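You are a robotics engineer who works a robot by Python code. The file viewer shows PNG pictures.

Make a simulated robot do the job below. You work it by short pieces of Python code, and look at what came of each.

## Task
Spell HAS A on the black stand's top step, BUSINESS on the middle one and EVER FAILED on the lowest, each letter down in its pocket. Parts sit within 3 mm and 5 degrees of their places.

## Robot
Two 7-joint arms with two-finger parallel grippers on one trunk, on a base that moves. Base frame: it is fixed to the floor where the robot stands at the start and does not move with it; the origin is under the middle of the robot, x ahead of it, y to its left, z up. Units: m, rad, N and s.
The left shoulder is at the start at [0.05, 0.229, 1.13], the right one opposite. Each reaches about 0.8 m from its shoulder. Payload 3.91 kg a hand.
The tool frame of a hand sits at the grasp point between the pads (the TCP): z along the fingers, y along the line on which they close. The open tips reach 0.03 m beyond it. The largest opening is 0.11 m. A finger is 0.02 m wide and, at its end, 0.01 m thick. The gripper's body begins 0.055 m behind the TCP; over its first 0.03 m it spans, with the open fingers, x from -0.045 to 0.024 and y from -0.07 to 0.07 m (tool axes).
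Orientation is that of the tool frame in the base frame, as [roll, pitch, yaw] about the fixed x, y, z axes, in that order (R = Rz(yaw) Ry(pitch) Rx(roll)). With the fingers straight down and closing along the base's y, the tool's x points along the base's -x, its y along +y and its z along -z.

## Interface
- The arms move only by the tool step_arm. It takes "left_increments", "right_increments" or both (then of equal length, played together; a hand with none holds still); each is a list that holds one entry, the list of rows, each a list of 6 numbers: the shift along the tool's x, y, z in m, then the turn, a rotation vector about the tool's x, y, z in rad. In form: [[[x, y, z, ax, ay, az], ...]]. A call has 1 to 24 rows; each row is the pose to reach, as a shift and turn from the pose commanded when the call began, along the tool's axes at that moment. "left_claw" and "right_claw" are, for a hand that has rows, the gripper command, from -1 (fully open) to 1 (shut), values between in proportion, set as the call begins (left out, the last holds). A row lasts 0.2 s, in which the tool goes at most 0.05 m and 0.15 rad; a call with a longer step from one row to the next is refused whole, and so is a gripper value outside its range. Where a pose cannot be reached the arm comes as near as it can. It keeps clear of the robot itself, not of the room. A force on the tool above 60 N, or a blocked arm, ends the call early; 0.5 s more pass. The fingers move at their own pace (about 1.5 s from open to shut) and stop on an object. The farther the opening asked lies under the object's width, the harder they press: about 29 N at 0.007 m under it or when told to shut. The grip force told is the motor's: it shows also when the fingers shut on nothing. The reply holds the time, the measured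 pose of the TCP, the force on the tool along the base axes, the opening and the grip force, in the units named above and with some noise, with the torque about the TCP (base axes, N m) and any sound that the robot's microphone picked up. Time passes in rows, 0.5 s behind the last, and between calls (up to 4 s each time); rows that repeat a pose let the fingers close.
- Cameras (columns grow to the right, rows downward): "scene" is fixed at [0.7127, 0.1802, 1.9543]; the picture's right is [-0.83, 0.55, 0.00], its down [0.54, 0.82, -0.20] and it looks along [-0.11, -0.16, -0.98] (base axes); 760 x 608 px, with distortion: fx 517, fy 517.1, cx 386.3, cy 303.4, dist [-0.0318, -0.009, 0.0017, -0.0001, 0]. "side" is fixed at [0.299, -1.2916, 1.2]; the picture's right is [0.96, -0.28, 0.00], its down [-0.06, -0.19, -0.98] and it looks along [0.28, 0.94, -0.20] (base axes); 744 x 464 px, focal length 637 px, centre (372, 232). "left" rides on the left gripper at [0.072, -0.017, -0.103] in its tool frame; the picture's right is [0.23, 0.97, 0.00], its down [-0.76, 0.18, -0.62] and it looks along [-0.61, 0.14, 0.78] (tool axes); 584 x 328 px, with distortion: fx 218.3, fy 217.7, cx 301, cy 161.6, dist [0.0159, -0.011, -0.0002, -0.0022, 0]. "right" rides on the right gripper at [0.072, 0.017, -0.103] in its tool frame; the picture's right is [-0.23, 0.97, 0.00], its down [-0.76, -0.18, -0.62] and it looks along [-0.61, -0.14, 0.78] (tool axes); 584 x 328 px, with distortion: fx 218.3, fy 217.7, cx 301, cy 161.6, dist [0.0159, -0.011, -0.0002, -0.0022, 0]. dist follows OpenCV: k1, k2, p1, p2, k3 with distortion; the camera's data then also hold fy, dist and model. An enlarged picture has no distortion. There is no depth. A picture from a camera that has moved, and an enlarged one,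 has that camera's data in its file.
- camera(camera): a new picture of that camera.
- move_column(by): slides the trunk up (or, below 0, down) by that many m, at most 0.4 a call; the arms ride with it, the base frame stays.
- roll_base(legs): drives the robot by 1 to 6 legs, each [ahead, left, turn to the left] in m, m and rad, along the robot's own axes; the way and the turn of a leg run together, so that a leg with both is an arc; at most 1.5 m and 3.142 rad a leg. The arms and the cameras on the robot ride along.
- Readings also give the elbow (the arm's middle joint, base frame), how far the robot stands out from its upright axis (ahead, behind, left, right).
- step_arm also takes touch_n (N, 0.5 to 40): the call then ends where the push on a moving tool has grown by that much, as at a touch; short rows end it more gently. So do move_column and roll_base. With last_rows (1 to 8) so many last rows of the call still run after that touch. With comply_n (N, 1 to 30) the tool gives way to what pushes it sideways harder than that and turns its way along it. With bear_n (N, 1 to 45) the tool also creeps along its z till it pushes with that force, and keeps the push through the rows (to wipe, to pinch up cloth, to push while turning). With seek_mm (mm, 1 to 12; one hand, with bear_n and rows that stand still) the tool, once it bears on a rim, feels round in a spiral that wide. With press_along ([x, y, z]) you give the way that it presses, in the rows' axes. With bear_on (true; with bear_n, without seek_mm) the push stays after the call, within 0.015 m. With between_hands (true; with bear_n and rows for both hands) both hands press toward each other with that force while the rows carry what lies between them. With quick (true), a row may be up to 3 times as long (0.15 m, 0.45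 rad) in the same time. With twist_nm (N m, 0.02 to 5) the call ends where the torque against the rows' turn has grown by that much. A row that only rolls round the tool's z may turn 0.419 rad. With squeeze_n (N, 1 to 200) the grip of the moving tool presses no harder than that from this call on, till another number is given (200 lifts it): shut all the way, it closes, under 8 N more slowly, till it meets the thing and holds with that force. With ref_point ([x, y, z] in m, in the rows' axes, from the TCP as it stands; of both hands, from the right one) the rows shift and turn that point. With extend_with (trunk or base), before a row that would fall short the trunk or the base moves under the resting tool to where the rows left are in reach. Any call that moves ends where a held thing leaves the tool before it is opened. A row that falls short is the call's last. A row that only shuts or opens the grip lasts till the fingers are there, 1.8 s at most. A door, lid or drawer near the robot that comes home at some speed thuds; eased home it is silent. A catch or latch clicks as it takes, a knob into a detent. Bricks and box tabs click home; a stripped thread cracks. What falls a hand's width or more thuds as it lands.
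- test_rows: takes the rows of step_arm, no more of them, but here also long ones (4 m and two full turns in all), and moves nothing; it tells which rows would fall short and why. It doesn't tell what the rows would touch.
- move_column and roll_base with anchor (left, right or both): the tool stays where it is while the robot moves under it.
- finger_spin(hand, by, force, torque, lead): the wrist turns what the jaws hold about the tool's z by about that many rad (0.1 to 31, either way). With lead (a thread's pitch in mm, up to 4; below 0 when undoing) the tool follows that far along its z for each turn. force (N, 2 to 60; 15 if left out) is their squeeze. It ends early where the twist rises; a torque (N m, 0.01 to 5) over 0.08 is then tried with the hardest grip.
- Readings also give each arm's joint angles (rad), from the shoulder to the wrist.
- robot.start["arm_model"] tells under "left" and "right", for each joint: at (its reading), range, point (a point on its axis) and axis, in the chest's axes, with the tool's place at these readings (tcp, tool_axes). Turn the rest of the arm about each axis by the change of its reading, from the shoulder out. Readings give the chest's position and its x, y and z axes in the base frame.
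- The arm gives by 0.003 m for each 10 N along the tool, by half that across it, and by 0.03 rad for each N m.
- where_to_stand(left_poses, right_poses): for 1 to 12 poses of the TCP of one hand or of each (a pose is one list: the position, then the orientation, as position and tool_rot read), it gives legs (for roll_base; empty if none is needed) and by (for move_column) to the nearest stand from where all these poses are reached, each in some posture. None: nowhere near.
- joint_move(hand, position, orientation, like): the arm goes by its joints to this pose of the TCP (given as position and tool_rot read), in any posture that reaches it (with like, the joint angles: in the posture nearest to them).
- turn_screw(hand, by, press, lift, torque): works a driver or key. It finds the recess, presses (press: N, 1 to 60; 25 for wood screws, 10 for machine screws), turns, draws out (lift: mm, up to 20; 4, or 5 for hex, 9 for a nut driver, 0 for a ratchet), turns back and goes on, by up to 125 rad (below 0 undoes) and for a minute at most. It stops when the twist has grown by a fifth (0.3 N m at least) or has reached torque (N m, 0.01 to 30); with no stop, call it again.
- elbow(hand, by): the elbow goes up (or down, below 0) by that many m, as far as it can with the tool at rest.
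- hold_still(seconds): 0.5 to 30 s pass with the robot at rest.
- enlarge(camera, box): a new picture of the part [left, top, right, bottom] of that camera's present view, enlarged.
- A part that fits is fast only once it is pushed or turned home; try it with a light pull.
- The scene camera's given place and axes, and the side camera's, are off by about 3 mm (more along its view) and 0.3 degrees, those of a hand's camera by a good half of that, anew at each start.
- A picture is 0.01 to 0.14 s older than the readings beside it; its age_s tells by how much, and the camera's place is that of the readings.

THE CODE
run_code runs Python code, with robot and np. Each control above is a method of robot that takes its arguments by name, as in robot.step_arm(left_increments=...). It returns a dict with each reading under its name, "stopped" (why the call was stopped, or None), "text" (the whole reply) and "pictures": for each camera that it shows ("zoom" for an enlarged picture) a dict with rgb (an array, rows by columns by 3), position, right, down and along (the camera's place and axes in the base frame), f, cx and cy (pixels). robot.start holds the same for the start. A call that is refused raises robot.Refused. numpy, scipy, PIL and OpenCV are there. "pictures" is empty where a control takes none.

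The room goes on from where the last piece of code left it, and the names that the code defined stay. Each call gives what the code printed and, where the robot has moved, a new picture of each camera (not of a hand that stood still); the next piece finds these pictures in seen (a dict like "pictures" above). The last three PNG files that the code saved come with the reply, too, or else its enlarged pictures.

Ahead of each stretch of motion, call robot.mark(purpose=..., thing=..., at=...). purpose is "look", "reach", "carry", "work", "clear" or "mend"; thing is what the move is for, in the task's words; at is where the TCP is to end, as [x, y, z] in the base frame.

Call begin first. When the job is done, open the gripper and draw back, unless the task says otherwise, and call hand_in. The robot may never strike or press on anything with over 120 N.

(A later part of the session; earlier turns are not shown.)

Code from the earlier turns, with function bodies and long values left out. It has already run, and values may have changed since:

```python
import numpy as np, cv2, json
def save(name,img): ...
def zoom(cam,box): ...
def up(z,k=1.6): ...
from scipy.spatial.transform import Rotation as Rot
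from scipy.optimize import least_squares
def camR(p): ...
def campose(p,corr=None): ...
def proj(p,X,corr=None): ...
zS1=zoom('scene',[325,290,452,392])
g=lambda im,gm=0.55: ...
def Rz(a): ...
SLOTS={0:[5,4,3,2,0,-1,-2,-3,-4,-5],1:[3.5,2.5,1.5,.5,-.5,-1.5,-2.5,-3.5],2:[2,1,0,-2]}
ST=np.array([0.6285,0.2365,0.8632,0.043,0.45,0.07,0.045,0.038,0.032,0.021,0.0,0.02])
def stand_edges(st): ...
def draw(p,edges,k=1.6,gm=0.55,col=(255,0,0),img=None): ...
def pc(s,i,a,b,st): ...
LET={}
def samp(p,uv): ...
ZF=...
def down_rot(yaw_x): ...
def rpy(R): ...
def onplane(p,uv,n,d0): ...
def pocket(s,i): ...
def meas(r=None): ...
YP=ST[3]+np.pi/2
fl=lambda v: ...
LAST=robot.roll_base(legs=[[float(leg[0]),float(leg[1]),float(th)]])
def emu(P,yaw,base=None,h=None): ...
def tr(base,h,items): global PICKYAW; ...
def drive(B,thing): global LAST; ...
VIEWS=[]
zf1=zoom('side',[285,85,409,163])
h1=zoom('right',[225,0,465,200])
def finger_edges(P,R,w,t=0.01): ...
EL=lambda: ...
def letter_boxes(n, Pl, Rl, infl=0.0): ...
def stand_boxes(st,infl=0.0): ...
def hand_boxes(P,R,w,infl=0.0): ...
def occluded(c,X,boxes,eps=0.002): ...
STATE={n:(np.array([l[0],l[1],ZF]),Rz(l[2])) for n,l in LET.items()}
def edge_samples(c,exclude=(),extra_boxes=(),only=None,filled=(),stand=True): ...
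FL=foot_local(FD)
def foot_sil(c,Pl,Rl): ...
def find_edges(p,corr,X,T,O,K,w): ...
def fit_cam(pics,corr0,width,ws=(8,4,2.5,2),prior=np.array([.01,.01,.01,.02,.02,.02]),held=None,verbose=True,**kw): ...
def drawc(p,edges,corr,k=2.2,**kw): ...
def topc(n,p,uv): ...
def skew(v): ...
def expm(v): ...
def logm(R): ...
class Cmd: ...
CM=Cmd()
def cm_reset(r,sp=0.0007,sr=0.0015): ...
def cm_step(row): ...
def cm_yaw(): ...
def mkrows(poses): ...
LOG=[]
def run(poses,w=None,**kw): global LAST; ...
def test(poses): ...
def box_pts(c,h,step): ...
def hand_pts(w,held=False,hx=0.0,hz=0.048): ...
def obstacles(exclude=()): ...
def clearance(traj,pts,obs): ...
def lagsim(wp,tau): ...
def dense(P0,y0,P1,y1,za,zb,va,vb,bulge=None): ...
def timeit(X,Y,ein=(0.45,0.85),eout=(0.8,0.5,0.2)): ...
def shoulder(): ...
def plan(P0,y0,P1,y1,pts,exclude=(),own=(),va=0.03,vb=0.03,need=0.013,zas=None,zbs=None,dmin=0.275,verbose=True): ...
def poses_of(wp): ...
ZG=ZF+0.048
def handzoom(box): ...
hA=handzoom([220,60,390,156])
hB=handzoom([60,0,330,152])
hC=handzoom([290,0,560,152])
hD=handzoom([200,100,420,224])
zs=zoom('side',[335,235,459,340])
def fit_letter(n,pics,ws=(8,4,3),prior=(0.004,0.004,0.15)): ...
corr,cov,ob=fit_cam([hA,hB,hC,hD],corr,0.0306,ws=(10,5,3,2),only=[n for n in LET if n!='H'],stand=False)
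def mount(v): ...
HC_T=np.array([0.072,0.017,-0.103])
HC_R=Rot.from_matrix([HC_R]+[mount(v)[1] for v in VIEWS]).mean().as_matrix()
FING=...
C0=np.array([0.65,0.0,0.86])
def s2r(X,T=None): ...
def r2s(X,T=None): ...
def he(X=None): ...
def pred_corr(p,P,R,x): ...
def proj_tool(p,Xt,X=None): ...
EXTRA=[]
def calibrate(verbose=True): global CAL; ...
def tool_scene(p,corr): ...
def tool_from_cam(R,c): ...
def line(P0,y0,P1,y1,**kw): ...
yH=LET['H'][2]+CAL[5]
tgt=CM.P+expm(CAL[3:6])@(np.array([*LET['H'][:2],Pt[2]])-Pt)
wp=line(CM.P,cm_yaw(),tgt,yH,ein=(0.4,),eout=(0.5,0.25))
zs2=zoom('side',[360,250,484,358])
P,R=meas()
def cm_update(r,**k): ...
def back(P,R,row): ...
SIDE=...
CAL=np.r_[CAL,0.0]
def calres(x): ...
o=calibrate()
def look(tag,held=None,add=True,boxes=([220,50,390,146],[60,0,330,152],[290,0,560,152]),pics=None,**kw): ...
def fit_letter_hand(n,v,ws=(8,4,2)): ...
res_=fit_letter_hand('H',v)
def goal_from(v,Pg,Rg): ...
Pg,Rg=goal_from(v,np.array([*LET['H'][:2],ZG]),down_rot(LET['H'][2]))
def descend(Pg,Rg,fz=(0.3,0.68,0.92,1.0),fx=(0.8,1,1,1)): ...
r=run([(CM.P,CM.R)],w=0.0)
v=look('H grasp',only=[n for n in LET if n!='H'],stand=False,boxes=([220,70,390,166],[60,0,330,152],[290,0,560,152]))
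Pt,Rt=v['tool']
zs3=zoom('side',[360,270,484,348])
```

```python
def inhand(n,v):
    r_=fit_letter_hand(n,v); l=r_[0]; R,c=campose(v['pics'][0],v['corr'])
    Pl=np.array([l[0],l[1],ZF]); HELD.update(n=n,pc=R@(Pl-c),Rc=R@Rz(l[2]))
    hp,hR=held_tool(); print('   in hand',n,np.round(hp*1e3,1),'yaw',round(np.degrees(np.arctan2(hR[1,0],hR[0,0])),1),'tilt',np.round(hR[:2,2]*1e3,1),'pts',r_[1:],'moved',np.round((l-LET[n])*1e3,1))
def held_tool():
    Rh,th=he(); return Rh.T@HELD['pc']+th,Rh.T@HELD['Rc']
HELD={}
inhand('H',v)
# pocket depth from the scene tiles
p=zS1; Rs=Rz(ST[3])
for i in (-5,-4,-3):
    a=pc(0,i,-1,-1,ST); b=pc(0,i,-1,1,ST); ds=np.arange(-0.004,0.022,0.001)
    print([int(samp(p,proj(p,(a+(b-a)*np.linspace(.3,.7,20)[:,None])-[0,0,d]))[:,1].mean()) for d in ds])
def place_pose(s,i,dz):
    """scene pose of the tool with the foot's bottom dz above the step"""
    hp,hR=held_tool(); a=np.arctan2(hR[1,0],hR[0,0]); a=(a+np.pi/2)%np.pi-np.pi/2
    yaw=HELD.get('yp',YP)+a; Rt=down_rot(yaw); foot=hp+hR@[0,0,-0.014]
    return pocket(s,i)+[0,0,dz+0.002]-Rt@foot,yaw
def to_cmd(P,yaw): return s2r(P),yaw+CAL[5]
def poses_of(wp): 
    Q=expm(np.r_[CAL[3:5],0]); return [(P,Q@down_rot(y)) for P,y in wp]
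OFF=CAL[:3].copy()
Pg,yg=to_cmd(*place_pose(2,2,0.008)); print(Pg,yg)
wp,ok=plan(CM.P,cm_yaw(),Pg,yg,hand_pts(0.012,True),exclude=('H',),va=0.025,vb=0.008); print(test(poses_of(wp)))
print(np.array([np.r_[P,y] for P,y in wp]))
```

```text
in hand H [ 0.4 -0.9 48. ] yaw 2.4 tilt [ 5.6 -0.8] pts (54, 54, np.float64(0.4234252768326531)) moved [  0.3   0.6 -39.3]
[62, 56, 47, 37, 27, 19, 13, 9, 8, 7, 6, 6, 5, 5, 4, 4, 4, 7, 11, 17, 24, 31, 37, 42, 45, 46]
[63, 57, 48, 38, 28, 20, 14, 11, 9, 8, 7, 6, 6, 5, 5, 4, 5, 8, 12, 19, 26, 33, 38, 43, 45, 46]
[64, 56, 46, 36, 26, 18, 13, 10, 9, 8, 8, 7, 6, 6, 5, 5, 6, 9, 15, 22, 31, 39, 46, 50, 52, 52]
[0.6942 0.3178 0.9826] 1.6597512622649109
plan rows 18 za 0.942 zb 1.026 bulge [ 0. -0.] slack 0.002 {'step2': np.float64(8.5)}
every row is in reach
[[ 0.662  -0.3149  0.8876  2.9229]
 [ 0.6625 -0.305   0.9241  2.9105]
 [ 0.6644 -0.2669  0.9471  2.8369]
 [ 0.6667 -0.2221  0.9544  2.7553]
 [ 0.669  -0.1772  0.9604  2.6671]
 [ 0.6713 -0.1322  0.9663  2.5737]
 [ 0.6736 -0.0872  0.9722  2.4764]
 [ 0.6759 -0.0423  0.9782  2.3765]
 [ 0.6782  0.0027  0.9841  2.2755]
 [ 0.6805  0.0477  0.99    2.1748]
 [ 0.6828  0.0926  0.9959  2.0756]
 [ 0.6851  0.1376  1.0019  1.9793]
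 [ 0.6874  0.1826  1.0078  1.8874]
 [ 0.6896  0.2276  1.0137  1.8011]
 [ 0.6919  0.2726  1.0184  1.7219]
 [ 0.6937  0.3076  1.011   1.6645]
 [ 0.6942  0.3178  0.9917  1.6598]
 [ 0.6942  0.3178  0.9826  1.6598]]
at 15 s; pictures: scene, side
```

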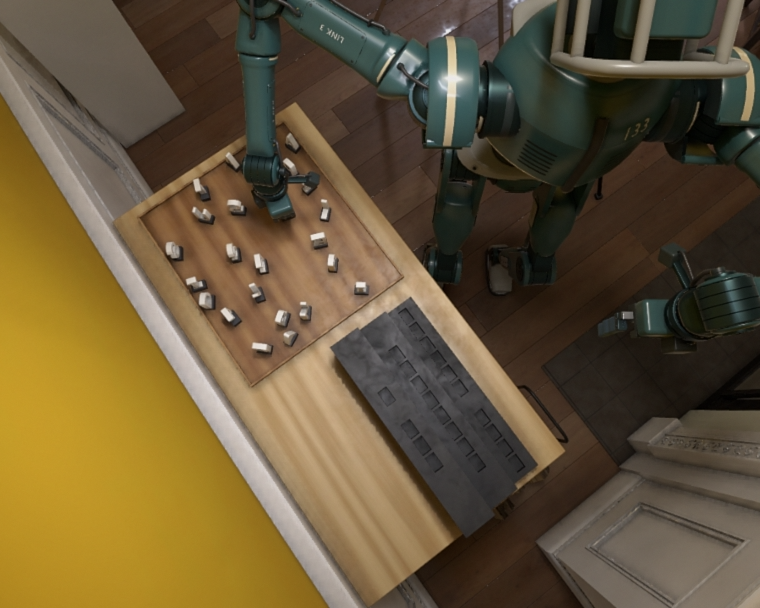

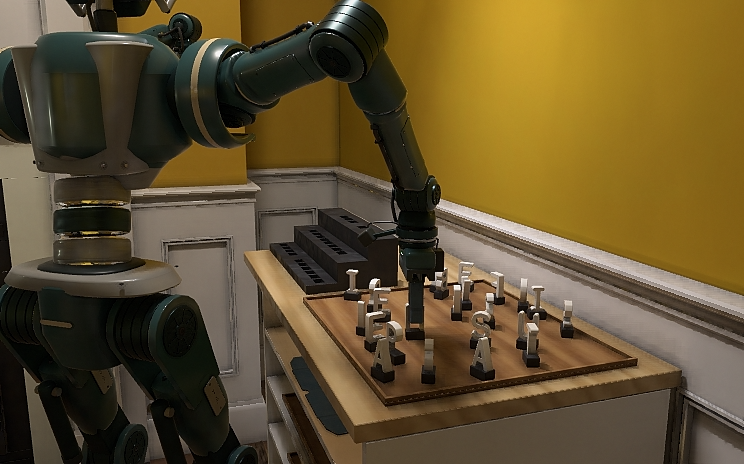

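```python
def plan(P0,y0,P1,y1,pts,exclude=(),own=(),va=0.03,vb=0.03,need=0.018,zas=None,zbs=None,dmin=0.275,verbose=True):
    obs=obstacles(exclude); S=shoulder(); bulge=np.zeros(2)
    hf=np.linspace(0,1,41)[:,None]; dn=np.array([(P1-P0)[1],-(P1-P0)[0]]); dn/=np.linalg.norm(dn); dn*=np.sign(dn[0])
    dend=min(np.linalg.norm((P0-S)[:2]),np.linalg.norm((P1-S)[:2]))
    for b in np.arange(0,0.15,0.01):
        bulge=dn*b
        if np.linalg.norm(P0[:2]+hf*(P1-P0)[:2]+4*hf*(1-hf)*bulge-S[:2],axis=1).min()>=min(dmin,dend-0.002): break
    base=[clearance([(r2s(P)+[0,0,dz],y) for dz in np.arange(0,0.07,0.01)],pts,obs) for P,y in ((P0,y0),(P1,y1))]
    zas=zas if zas is not None else P0[2]+np.arange(va+0.035,0.26,0.015); zbs=zbs if zbs is not None else P1[2]+np.arange(vb+0.035,0.26,0.015)
    Dh=np.linalg.norm((P1-P0)[:2])
    cand=sorted([(za+zb+np.hypot(Dh,za-zb),za,zb) for za in zas for zb in zbs]); best=None
    for _,za,zb in cand:
        wp=timeit(*dense(P0,y0,P1,y1,za,zb,va,vb,bulge)); worst=9; allc={}
        for tau in (0.2,0):
            for P,y in lagsim([(P0,y0)]+wp,tau):
                dd=[np.linalg.norm((P-Q)[:2]) for Q in (P0,P1)]; e=int(np.argmin(dd))
                for k,v in clearance([(r2s(P),y)],pts,obs).items():
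                    req=min(need,base[e].get(k,9)-0.0025+0.25*max(0,dd[e]-0.006))
                    allc[k]=min(v,allc.get(k,9)); worst=min(worst,v-req)
                if worst<(best[0] if best else -9): break
            if worst<0: break
        if best is None or worst>best[0]: best=(worst,wp,za,zb,allc)
        if worst>=0: break
    worst,wp,za,zb,allc=best
    if verbose: print('plan rows',len(wp),'za',round(za,3),'zb',round(zb,3),'bulge',np.round(bulge,2),'slack',round(worst,4),{k:round(float(v)*1e3,1) for k,v in allc.items() if v<0.02})
    return wp,worst
def fit_letter_hand(n,v,ws=(8,4,2),l0=None,sd=(.003,.003,.1)):
    l0=LET[n].copy() if l0 is None else np.array(l0); l=l0.copy(); p=v['pics'][0]; corr=v['corr']; R,c=campose(p,corr); Pt,Rt=tool_from_cam(R,c)
    for w in ws:
        Pl=np.array([l[0],l[1],ZF]); Rl=Rz(l[2]); X=[];T=[];O=[]
        for a,b,out in foot_sil(c,Pl,Rl):
            Ln=np.linalg.norm(b-a)
            for s in np.arange(0.002,Ln-0.0015,0.001): X.append(a+(b-a)*s/Ln);T.append((b-a)/Ln);O.append(out)
        X,T,O=map(np.array,(X,T,O))
        bx=hand_boxes(Pt,Rt,v['read']['right_width'],0.001)+letter_boxes(n,Pl,Rl,0.0005)[1:]+sum([letter_boxes(m,*STATE[m],0.001) for m in STATE if m!=n],[])
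        k=~occluded(c,X,bx); X,T,O=X[k],T[k],O[k]
        I,M,N=find_edges(p,corr,X,T,O,np.full(len(X),3),w*p['f']/600)
        if len(I)<12: return None
        Xl=(X[I]-Pl)@Rl
        o=least_squares(lambda x:np.r_[((proj(p,Xl@Rz(x[2]).T+[x[0],x[1],ZF],corr)-M)*N).sum(1),(x-l0)/sd],l,x_scale=[.001,.001,.05],loss='soft_l1',f_scale=max(1,w/3)); l=o.x
    v['lob']=M
    return l,len(I),len(X),np.sqrt(np.median(o.fun**2))
def inhand(n,v):
    Pt,Rt=tool_scene(v['pics'][0],v['corr']); yt=np.arctan2(Rt[1,0],Rt[0,0]); l0=LET[n].copy(); l0[2]+=(yt-l0[2]+np.pi/2)%np.pi-np.pi/2
    r_=fit_letter_hand(n,v,l0=l0,sd=(.003,.003,.001)); l=r_[0]; R,c=campose(v['pics'][0],v['corr'])
    Pl=np.array([l[0],l[1],ZF]); HELD.update(n=n,pc=R@(Pl-c),Rc=R@Rz(l[2]))
    hp,hR=held_tool(); print('   in hand',n,np.round(hp*1e3,1),'yaw',round(np.degrees(np.arctan2(hR[1,0],hR[0,0])),1),'tilt',np.round(hR[:2,2]*1e3,1),'pts',r_[1:],'moved',np.round((l-LET[n])*1e3,1))
inhand('H',v)
R,c=campose(v['pics'][0],v['corr'])
def held_edges(p,corr):
    R,c=campose(p,corr); Pl=c+R.T@HELD['pc']; Rl=R.T@HELD['Rc']; V=FL@Rl.T+Pl; E=[]
    for k in range(4):
        m=(k+1)%4; E+=[(V[3*k+j],V[3*m+j]) for j in range(3)]+[(V[3*k],V[3*k+1]),(V[3*k+1],V[3*k+2])]
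    return E
im=drawc(v['pics'][0],held_edges(v['pics'][0],v['corr']),v['corr'])
for m in v['lob']: cv2.circle(im,tuple(np.round(m*2.2-.5).astype(int).tolist()),2,(0,255,0),-1)
save('a.png',im)
Pg,yg=to_cmd(*place_pose(2,2,0.008)); print(Pg,yg)
wp,ok=plan(CM.P,cm_yaw(),Pg,yg,hand_pts(0.012,True),exclude=('H',),va=0.025,vb=0.008); t=test(poses_of(wp)); print(t)
if ok>=0 and t.startswith('every'):
    robot.mark(purpose='carry',thing='letter H',at=fl(Pg-[0,0,0.02]))
    r=run(poses_of(wp))
    v=look('H over pocket',held=('H',*held_tool()),boxes=([220,50,390,146],[60,0,330,152],[290,0,560,152],[100,60,370,212]))
    save('b.png',drawc(v['pics'][0],stand_edges(ST)+held_edges(v['pics'][0],v['corr']),v['corr']))
    save('c.png',drawc(v['pics'][3],stand_edges(ST),v['corr']))
```

```text
in hand H [ 0.4 -0.5 48. ] yaw 0.0 tilt [ 5.6 -0.8] pts (53, 53, np.float64(0.4879560834393748)) moved [0.4 1.  2.3]
[0.6938 0.3178 0.9826] 1.6182160833624695
plan rows 18 za 0.972 zb 1.026 bulge [ 0. -0.] slack 0.0025 {'step2': 8.0}
every row is in reach
t 19.6 stop None P [0.6944, 0.3162, 0.9815] rot [3.134, -0.001, 1.615] F [0.0, 0.3, -0.6] M [0.0, -0.04, -0.03] w 0.0114 gf 28.8 q [1.386, 0.305, -1.281, 0.74, -1.868, 1.593, -0.246] el [0.6132, 0.0267, 1.1686] chest [0.1664, -0.0864, 1.2193]
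   >> ["right joints allow a turn about the tool's z of: [3.316, -2.618]", 'stops so far: 1']
   track err mm [ 0.6 -1.6 -1.1] mrad [-0.2 -7.1 -3.2]
fit n [88, 257, 21, 272] rms 0.32 corr [-0.0018  0.     -0.0054 -0.0029 -0.0003 -0.005 ] sd [0.1865 0.2147 0.1709 0.7232 0.7322 0.525 ]
   vision-cmd mm [-2.4  1.1  0.1] mrad [-0.8 -9.1 -0.3]
at 20 s; pictures: scene, right, side, a.png, b.png, c.png
```

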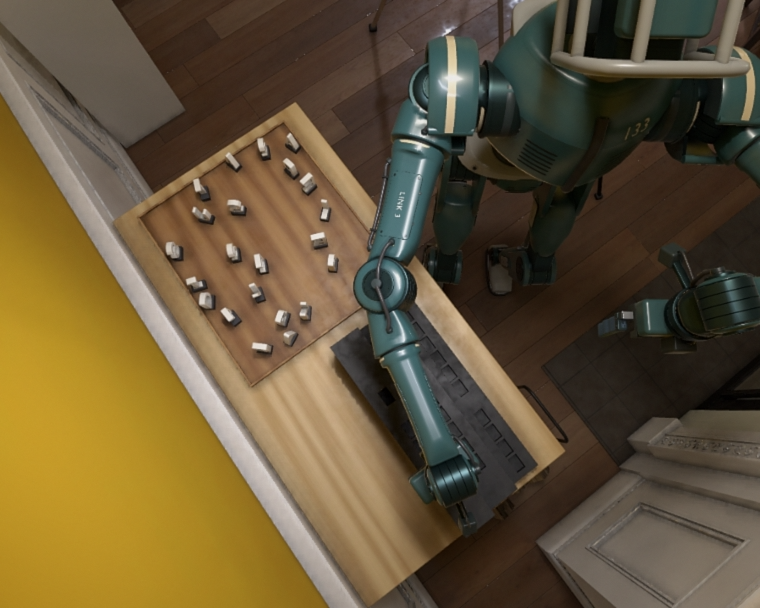

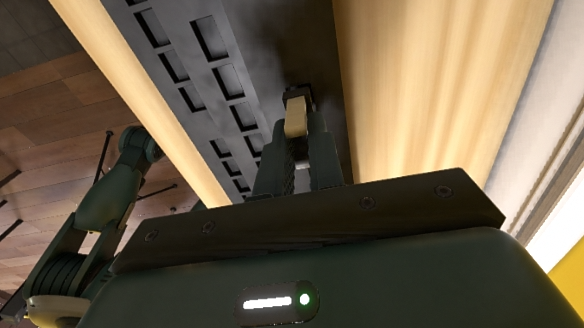

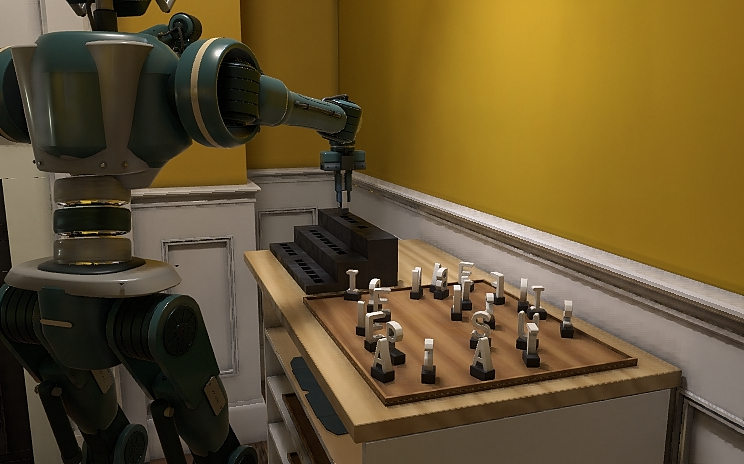

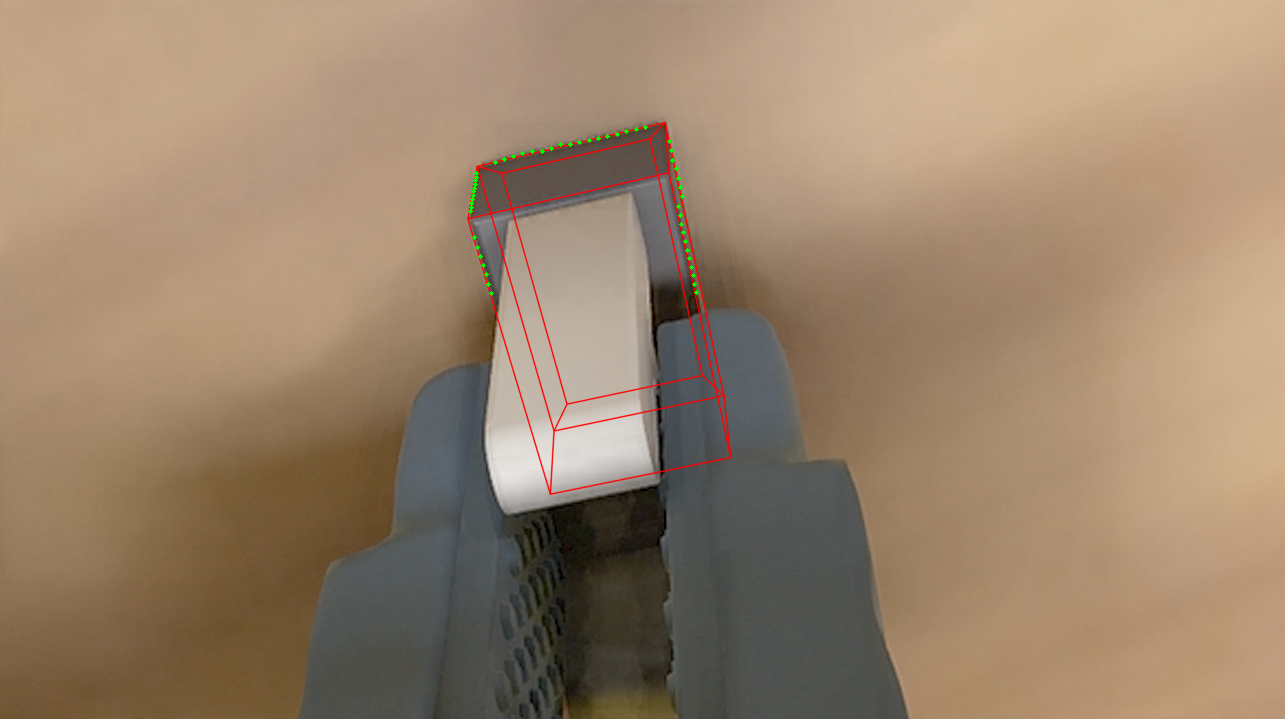

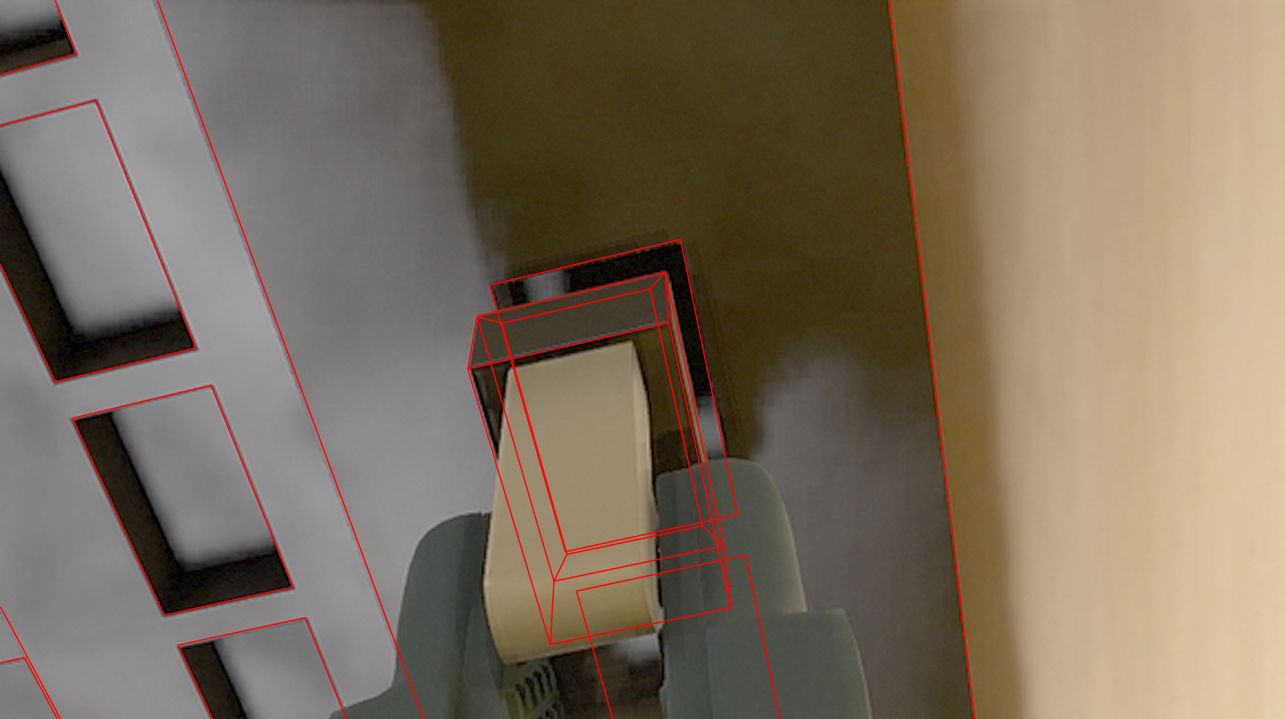

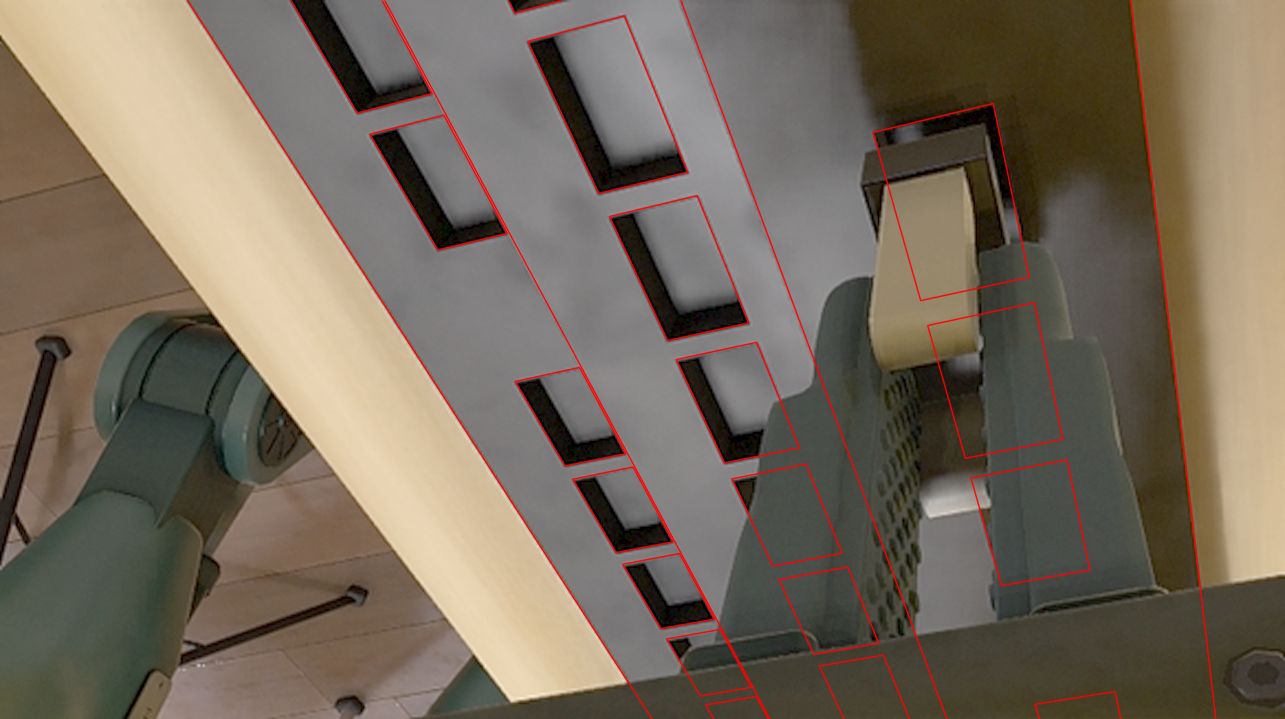

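```python
p=v['pics'][0]; corr=v['corr']
for i in (2.5,1.5):
    a=pc(1,i,-1,-1,ST); b=pc(1,i,-1,1,ST); ds=np.arange(-0.003,0.020,0.001)
    print([int(samp(p,proj(p,(a+(b-a)*np.linspace(.4,.7,20)[:,None])-[0,0,d],corr))[:,1].mean()) for d in ds])
def foot_err(v,s,i):
    R,c=campose(v['pics'][0],v['corr']); Pl=c+R.T@HELD['pc']; Rl=R.T@HELD['Rc']; f=Pl+Rl@[0,0,-0.014]
    e=Rz(ST[3]).T@(f-pocket(s,i)); a=(np.arctan2(Rl[1,0],Rl[0,0])-YP+np.pi/2)%np.pi-np.pi/2
    print('   foot error u,v mm',np.round(e[:2]*1e3,2),'bottom above step',round(e[2]*1e3-2,1),'yaw deg',round(np.degrees(a),2),'tilt mrad',np.round(Rl[:2,2]*1e3,1))
    return f,a,Rl
f,a,Rl=foot_err(v,2,2)
zs4=zoom('side',[290,165,414,243]); R,c=campose(p,corr)
save('a.png',draw(zs4,stand_edges(ST)+held_edges(p,corr)+finger_edges(*v['tool'],0.012)))
```

```text
[34, 32, 23, 8, 4, 4, 3, 3, 3, 3, 3, 3, 2, 2, 2, 1, 1, 11, 25, 36, 46, 56, 63]
[77, 76, 57, 20, 5, 5, 5, 5, 5, 5, 4, 3, 3, 3, 2, 1, 2, 11, 25, 35, 44, 53, 60]
   foot error u,v mm [-1.76  1.12] bottom above step 8.1 yaw deg -0.02 tilt mrad [-10.2   6.4]
at 20 s; pictures: a.png
```

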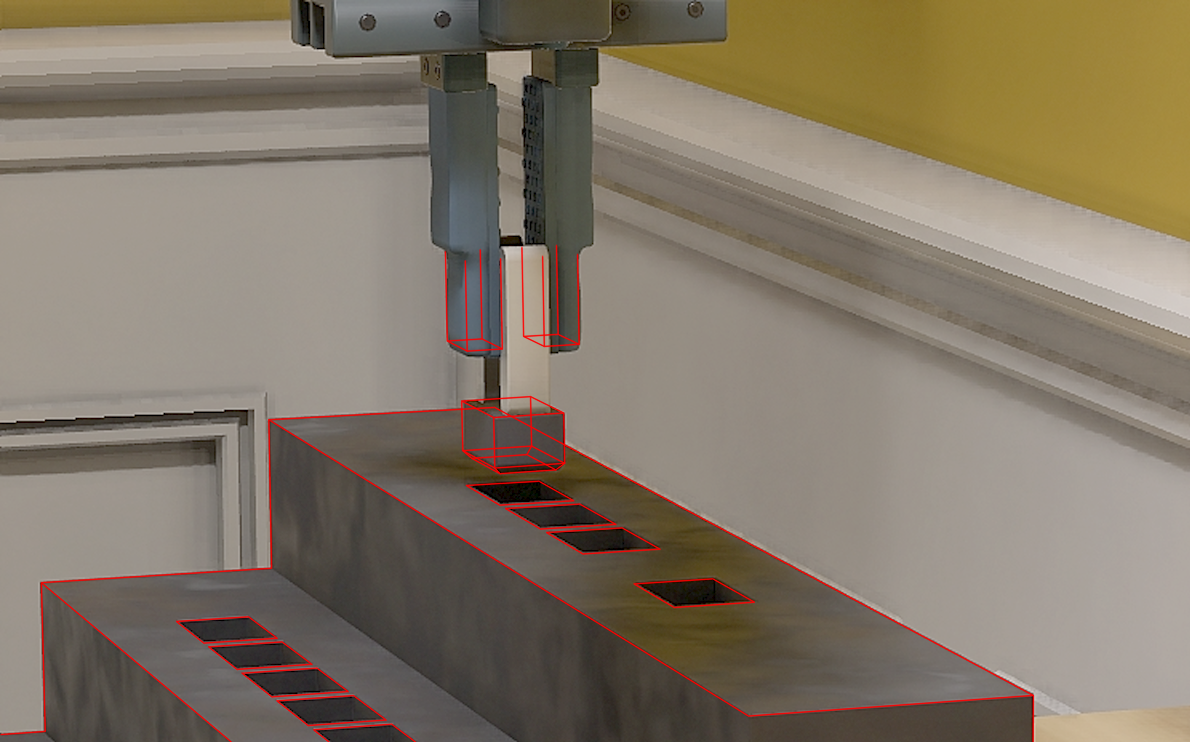

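```python
DEPTH=0.014
def insert(v,s,i,gap=0.0008,touch=7):
    f,a,Rl=foot_err(v,s,i); Q=expm(CAL[3:6])
    d=Q@(pocket(s,i)+[0,0,0.002-DEPTH+gap]-f); h=(f-pocket(s,i))[2]-0.002; D=-d[2]
    z1=max(0.0,h-0.0045); z2=max(z1,h-0.001)
    poses=[(CM.P+[d[0],d[1],-z],Rz(-a)@CM.R) for z in [z1,z2]+list(np.linspace(z2,D,4)[1:])]
    return run(poses,touch_n=touch)
r=insert(v,2,2)
v2=look('H in',held=('H',*held_tool()),add=False)
foot_err(v2,2,2)
save('b.png',drawc(v2['pics'][0],stand_edges(ST)+held_edges(v2['pics'][0],v2['corr']),v2['corr']))
zs4=zoom('side',[290,165,414,243]); save('a.png',draw(zs4,[]))
```

```text
foot error u,v mm [-1.76  1.12] bottom above step 8.1 yaw deg -0.02 tilt mrad [-10.2   6.4]
t 21.1 stop stopped in row 5 (right hand): the force on the tool changed by as much as was asked; the commanded pose now lies on the row's line, as far along as the tool got P [0.6946, 0.3169, 0.9714] rot [3.136, 0.0, 1.616] F [0.1, 0.3, -0.4] M [-0.02, 0.02, 0.0] w 0.0114 gf 28.9 q [1.374, 0.302, -1.286, 0.726, -1.869, 1.574, -0.257] el [0.6115, 0.0257, 1.1664] chest [0.1665, -0.0863, 1.2193]
   >> ["right joints allow a turn about the tool's z of: [3.316, -2.618]", 'stops so far: 1', "stopped in row 5 (right hand): the force on the tool changed by as much as was asked; the commanded pose now lies on the row's line, as far along as the tool got"]
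!! STOP/SHORT
fit n [75, 216, 19] rms 0.38 corr [-0.0022 -0.0007 -0.0068 -0.0026 -0.0011 -0.0045] sd [0.2372 0.2926 0.22   1.1506 1.0403 0.6418]
   vision-cmd mm [-2.5  1.5 12.1] mrad [-2.2 -9.9  0.6]
   foot error u,v mm [-0.09  0.35] bottom above step -1.2 yaw deg 0.05 tilt mrad [-10.9   7.8]
at 21 s; pictures: scene, right, side, b.png, a.png
```

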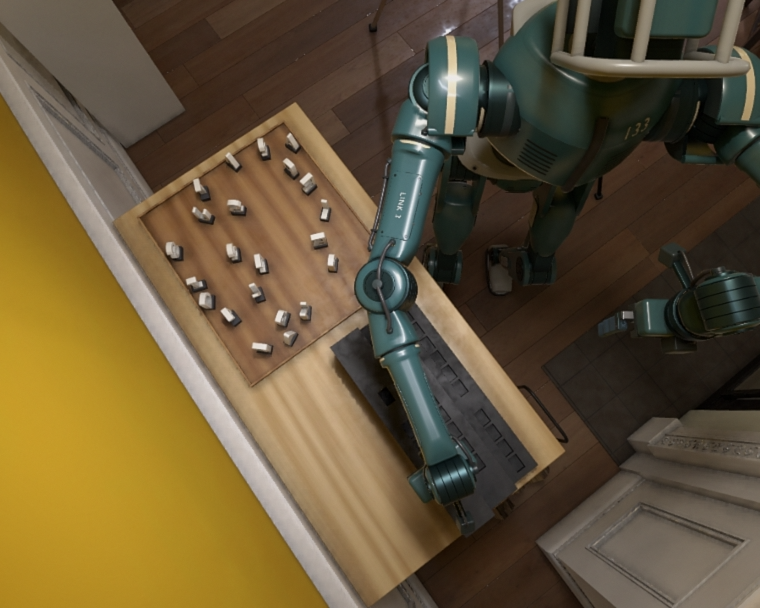

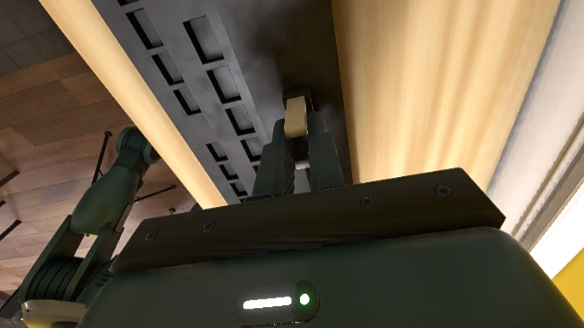

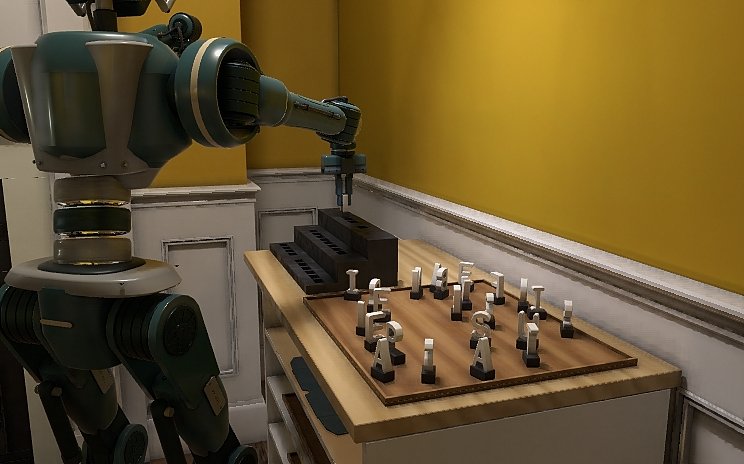

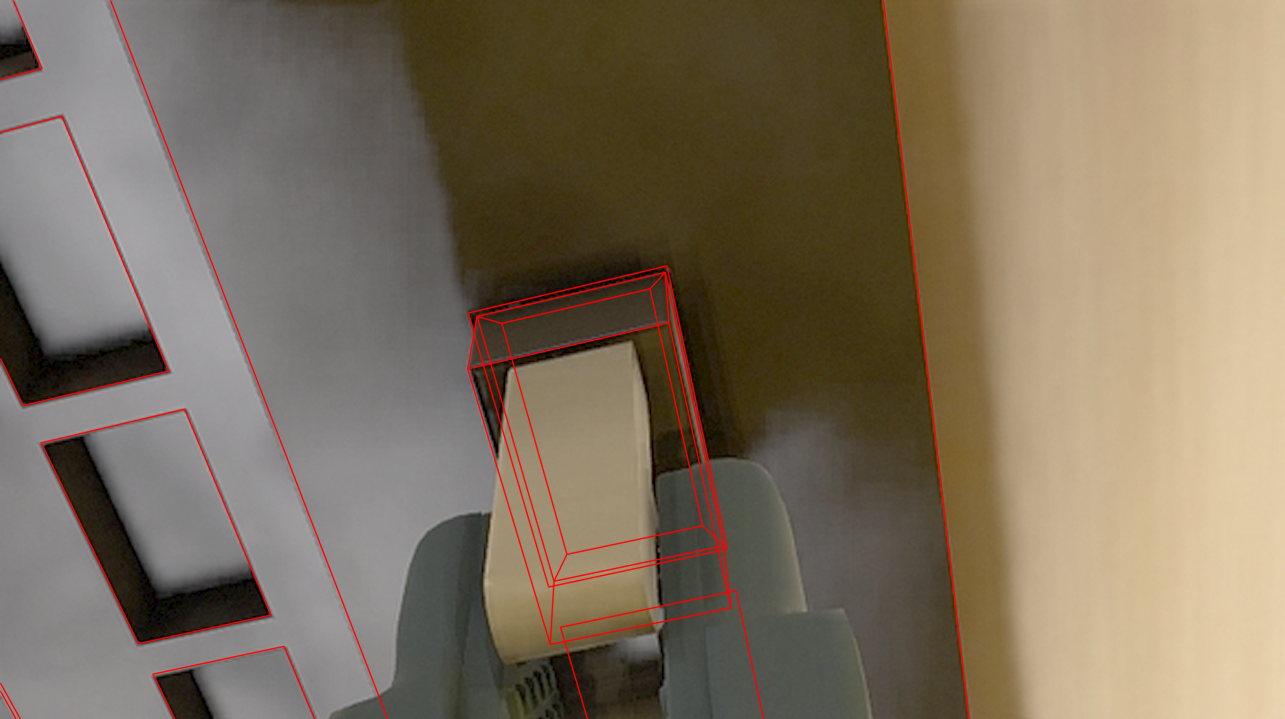

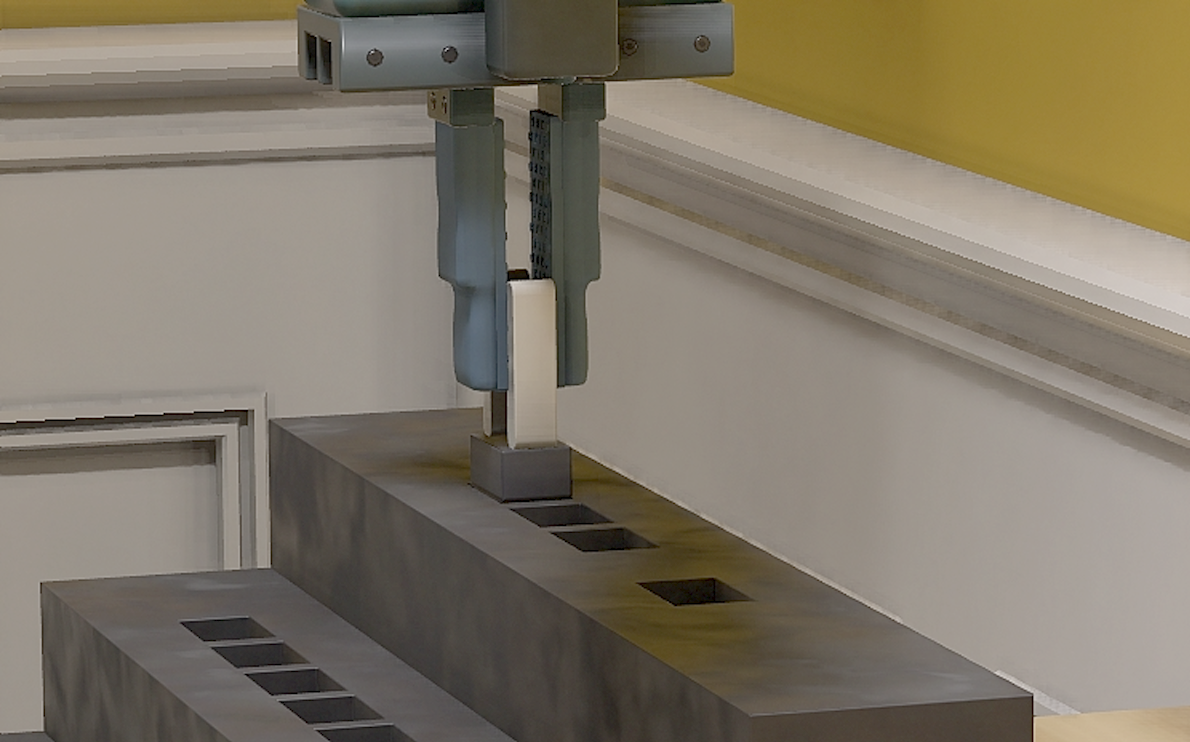

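```python
hz=handzoom([255,78,353,133])
save('a.png',g(up(hz,2.2),0.4)); save('b.png',drawc(hz,stand_edges(ST)+held_edges(hz,v2['corr']),v2['corr'],gm=0.4))
# pocket size from the hand camera
for vv in (v,v2):
    rs_={k:[] for k in range(4)}
    for p,X,M,N,G in vv['ob']:
        loc=(X-ST[:3])@Rz(ST[3])
        for x,l,m,n in zip(X,loc,M,N):
            s=int(round(l[2]/ST[6]))+1; du=l[0]-(s-1)*ST[5]-ST[10]
            if abs(du)>0.012: continue
            i=min(SLOTS[s],key=lambda i:abs(l[1]-i*ST[7])); dv=l[1]-i*ST[7]
            if abs(dv)>0.018: continue
            Xm=onplane(dict(p,**dict(zip(('position','right','down','along'),(campose(p,vv['corr'])[1],*campose(p,vv['corr'])[0])))),m,[0,0,1],x[2]); lm=(Xm-ST[:3])@Rz(ST[3])
            if abs(abs(du)-ST[9]/2)<1e-5: rs_[int(du>0)].append(lm[0]-(s-1)*ST[5])
            else: rs_[2+int(dv>0)].append(lm[1]-i*ST[7])
    print({k:(len(x),round(np.median(x)*1e3,2)) for k,x in rs_.items() if x})
zs5=zoom('side',[320,196,372,228]); save('c.png',g(up(zs5,1.6),0.45))
```

```text
{0: (167, np.float64(-10.98)), 1: (155, np.float64(10.44)), 2: (91, np.float64(-16.75)), 3: (103, np.float64(16.74))}
{0: (79, np.float64(-10.98)), 1: (54, np.float64(10.58)), 2: (54, np.float64(-16.76)), 3: (61, np.float64(16.74))}
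at 21 s; pictures: a.png, b.png, c.png
```

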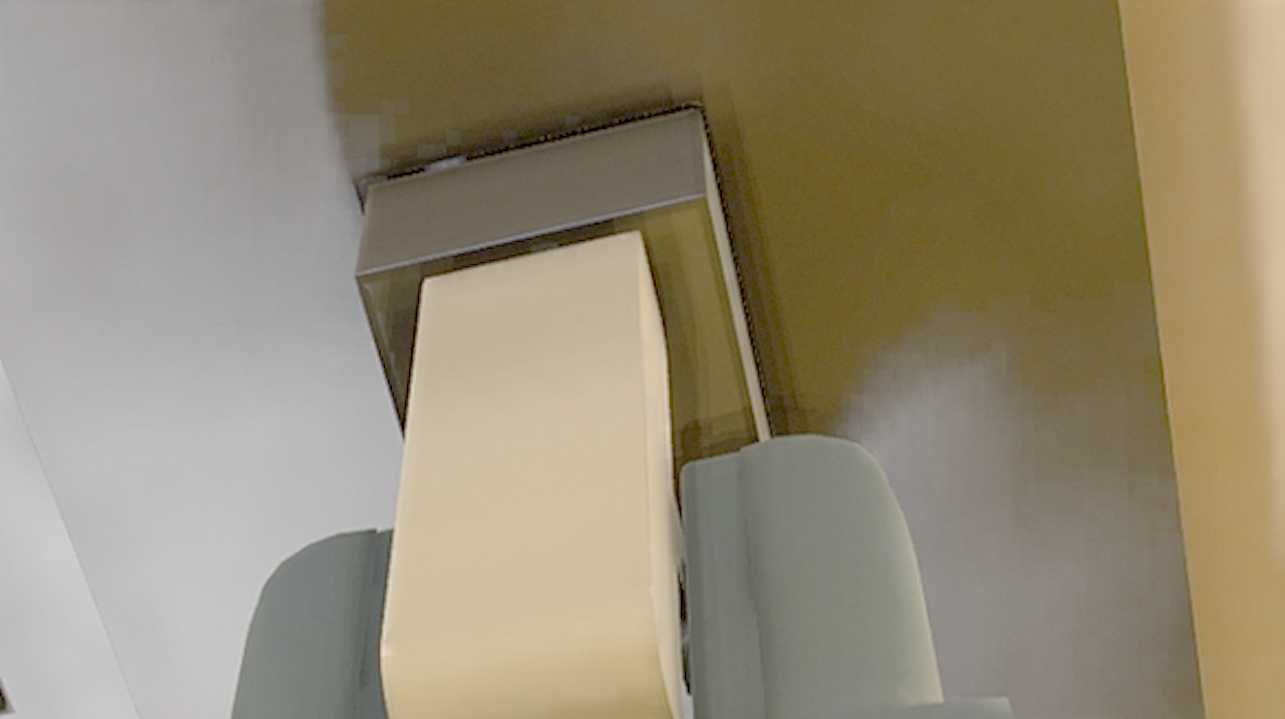

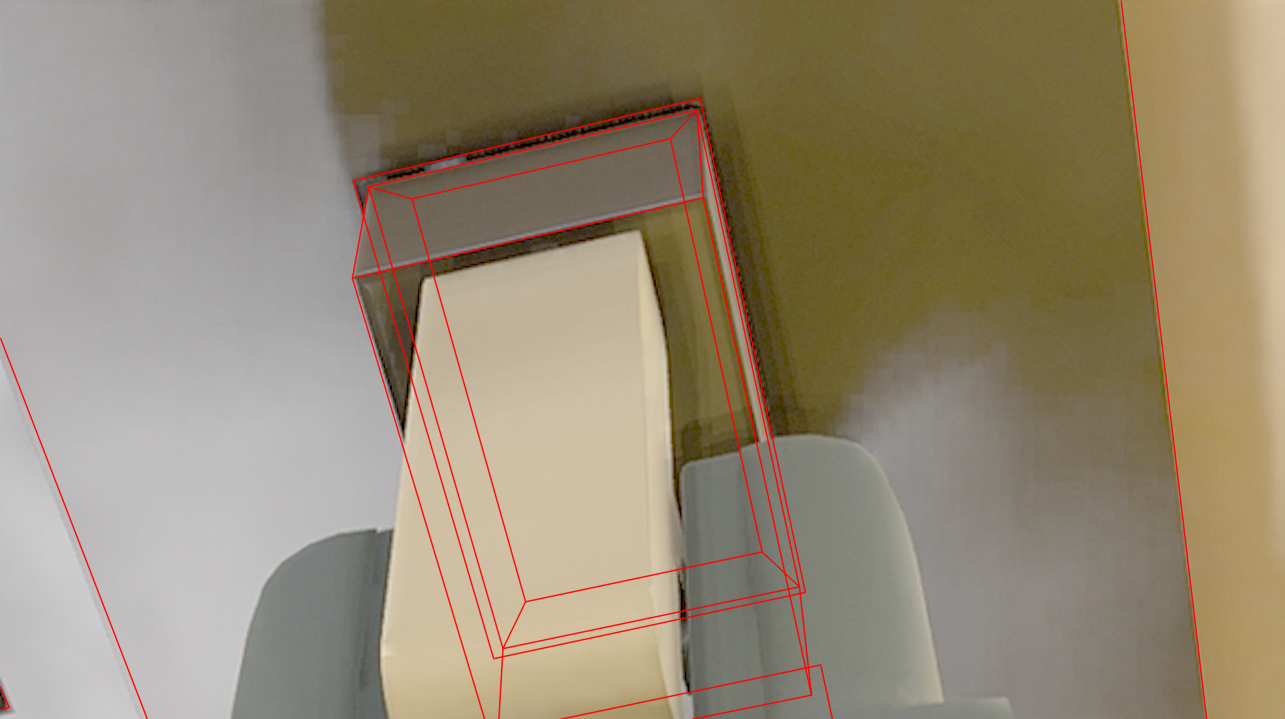

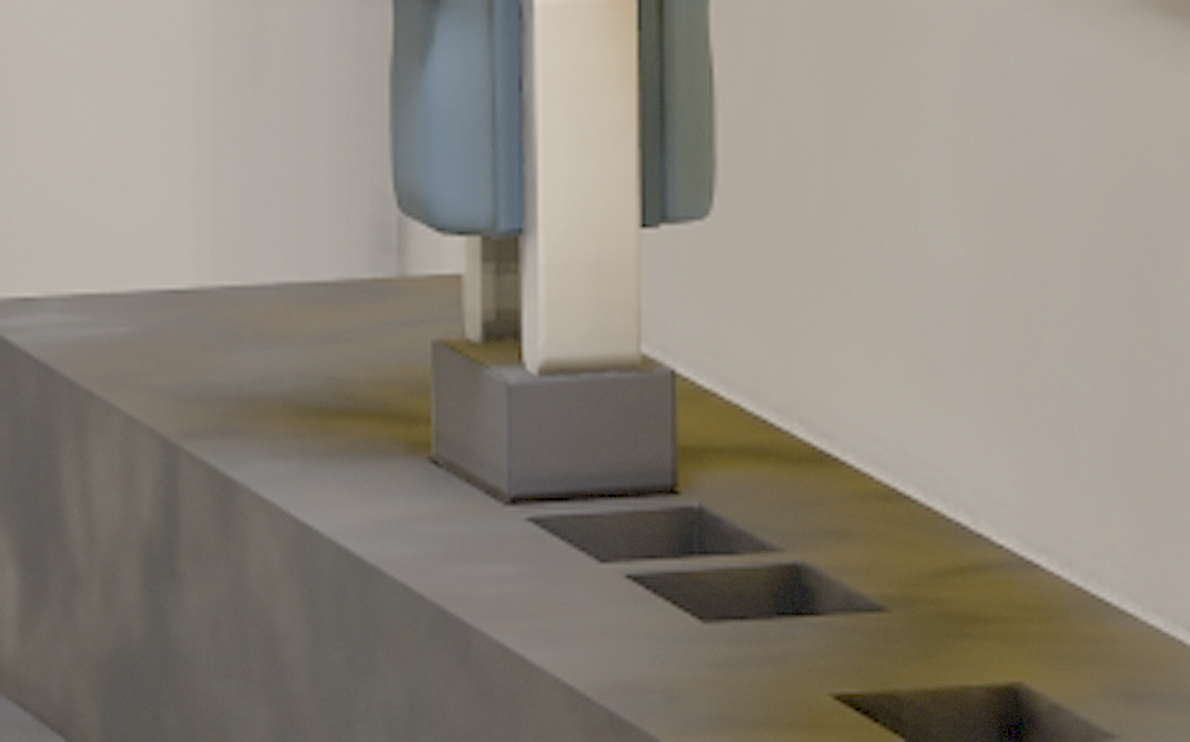

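```python
CM.P=CM.P+[0,0,0.0120]
D=DEPTH-0.0012-0.0008
d=Rz(ST[3])@np.array([-0.0002,-0.0001,0])
r=run([(CM.P+d+[0,0,-z],CM.R) for z in (0.001,0.003,0.006,0.0095,D)],touch_n=12)
v2=look('H in',held=('H',*held_tool()),add=False)
foot_err(v2,2,2)
hz=handzoom([255,78,353,133]); save('a.png',g(up(hz,2.2),0.4))
zs5=zoom('side',[320,196,372,228]); save('c.png',g(up(zs5,1.6),0.45))
```

```text
t 22.4 stop None P [0.6953, 0.3173, 0.9608] rot [-3.142, 0.004, 1.616] F [-1.8, -3.0, 3.2] M [-0.1, 0.07, 0.05] w 0.0114 gf 29.2 q [1.361, 0.288, -1.29, 0.691, -1.869, 1.557, -0.276] el [0.6067, 0.0282, 1.1597] chest [0.166, -0.0869, 1.2193]
   >> ["right joints allow a turn about the tool's z of: [3.316, -2.618]", 'stops so far: 1']
   track err mm [-0.1  0.6 -0.6] mrad [-5.5 -0.1 -2.6]
fit n [66, 207, 18] rms 0.38 corr [-0.0018 -0.0002 -0.0062 -0.0027 -0.0017 -0.005 ] sd [0.2247 0.2931 0.2141 1.199  1.0477 0.6283]
   vision-cmd mm [-1.8  1.8  1.3] mrad [-5.3 -5.3  1.6]
   foot error u,v mm [0.14 0.29] bottom above step -12.0 yaw deg 0.11 tilt mrad [-6.3 10.9]
at 22 s; pictures: scene, right, side, a.png, c.png
```

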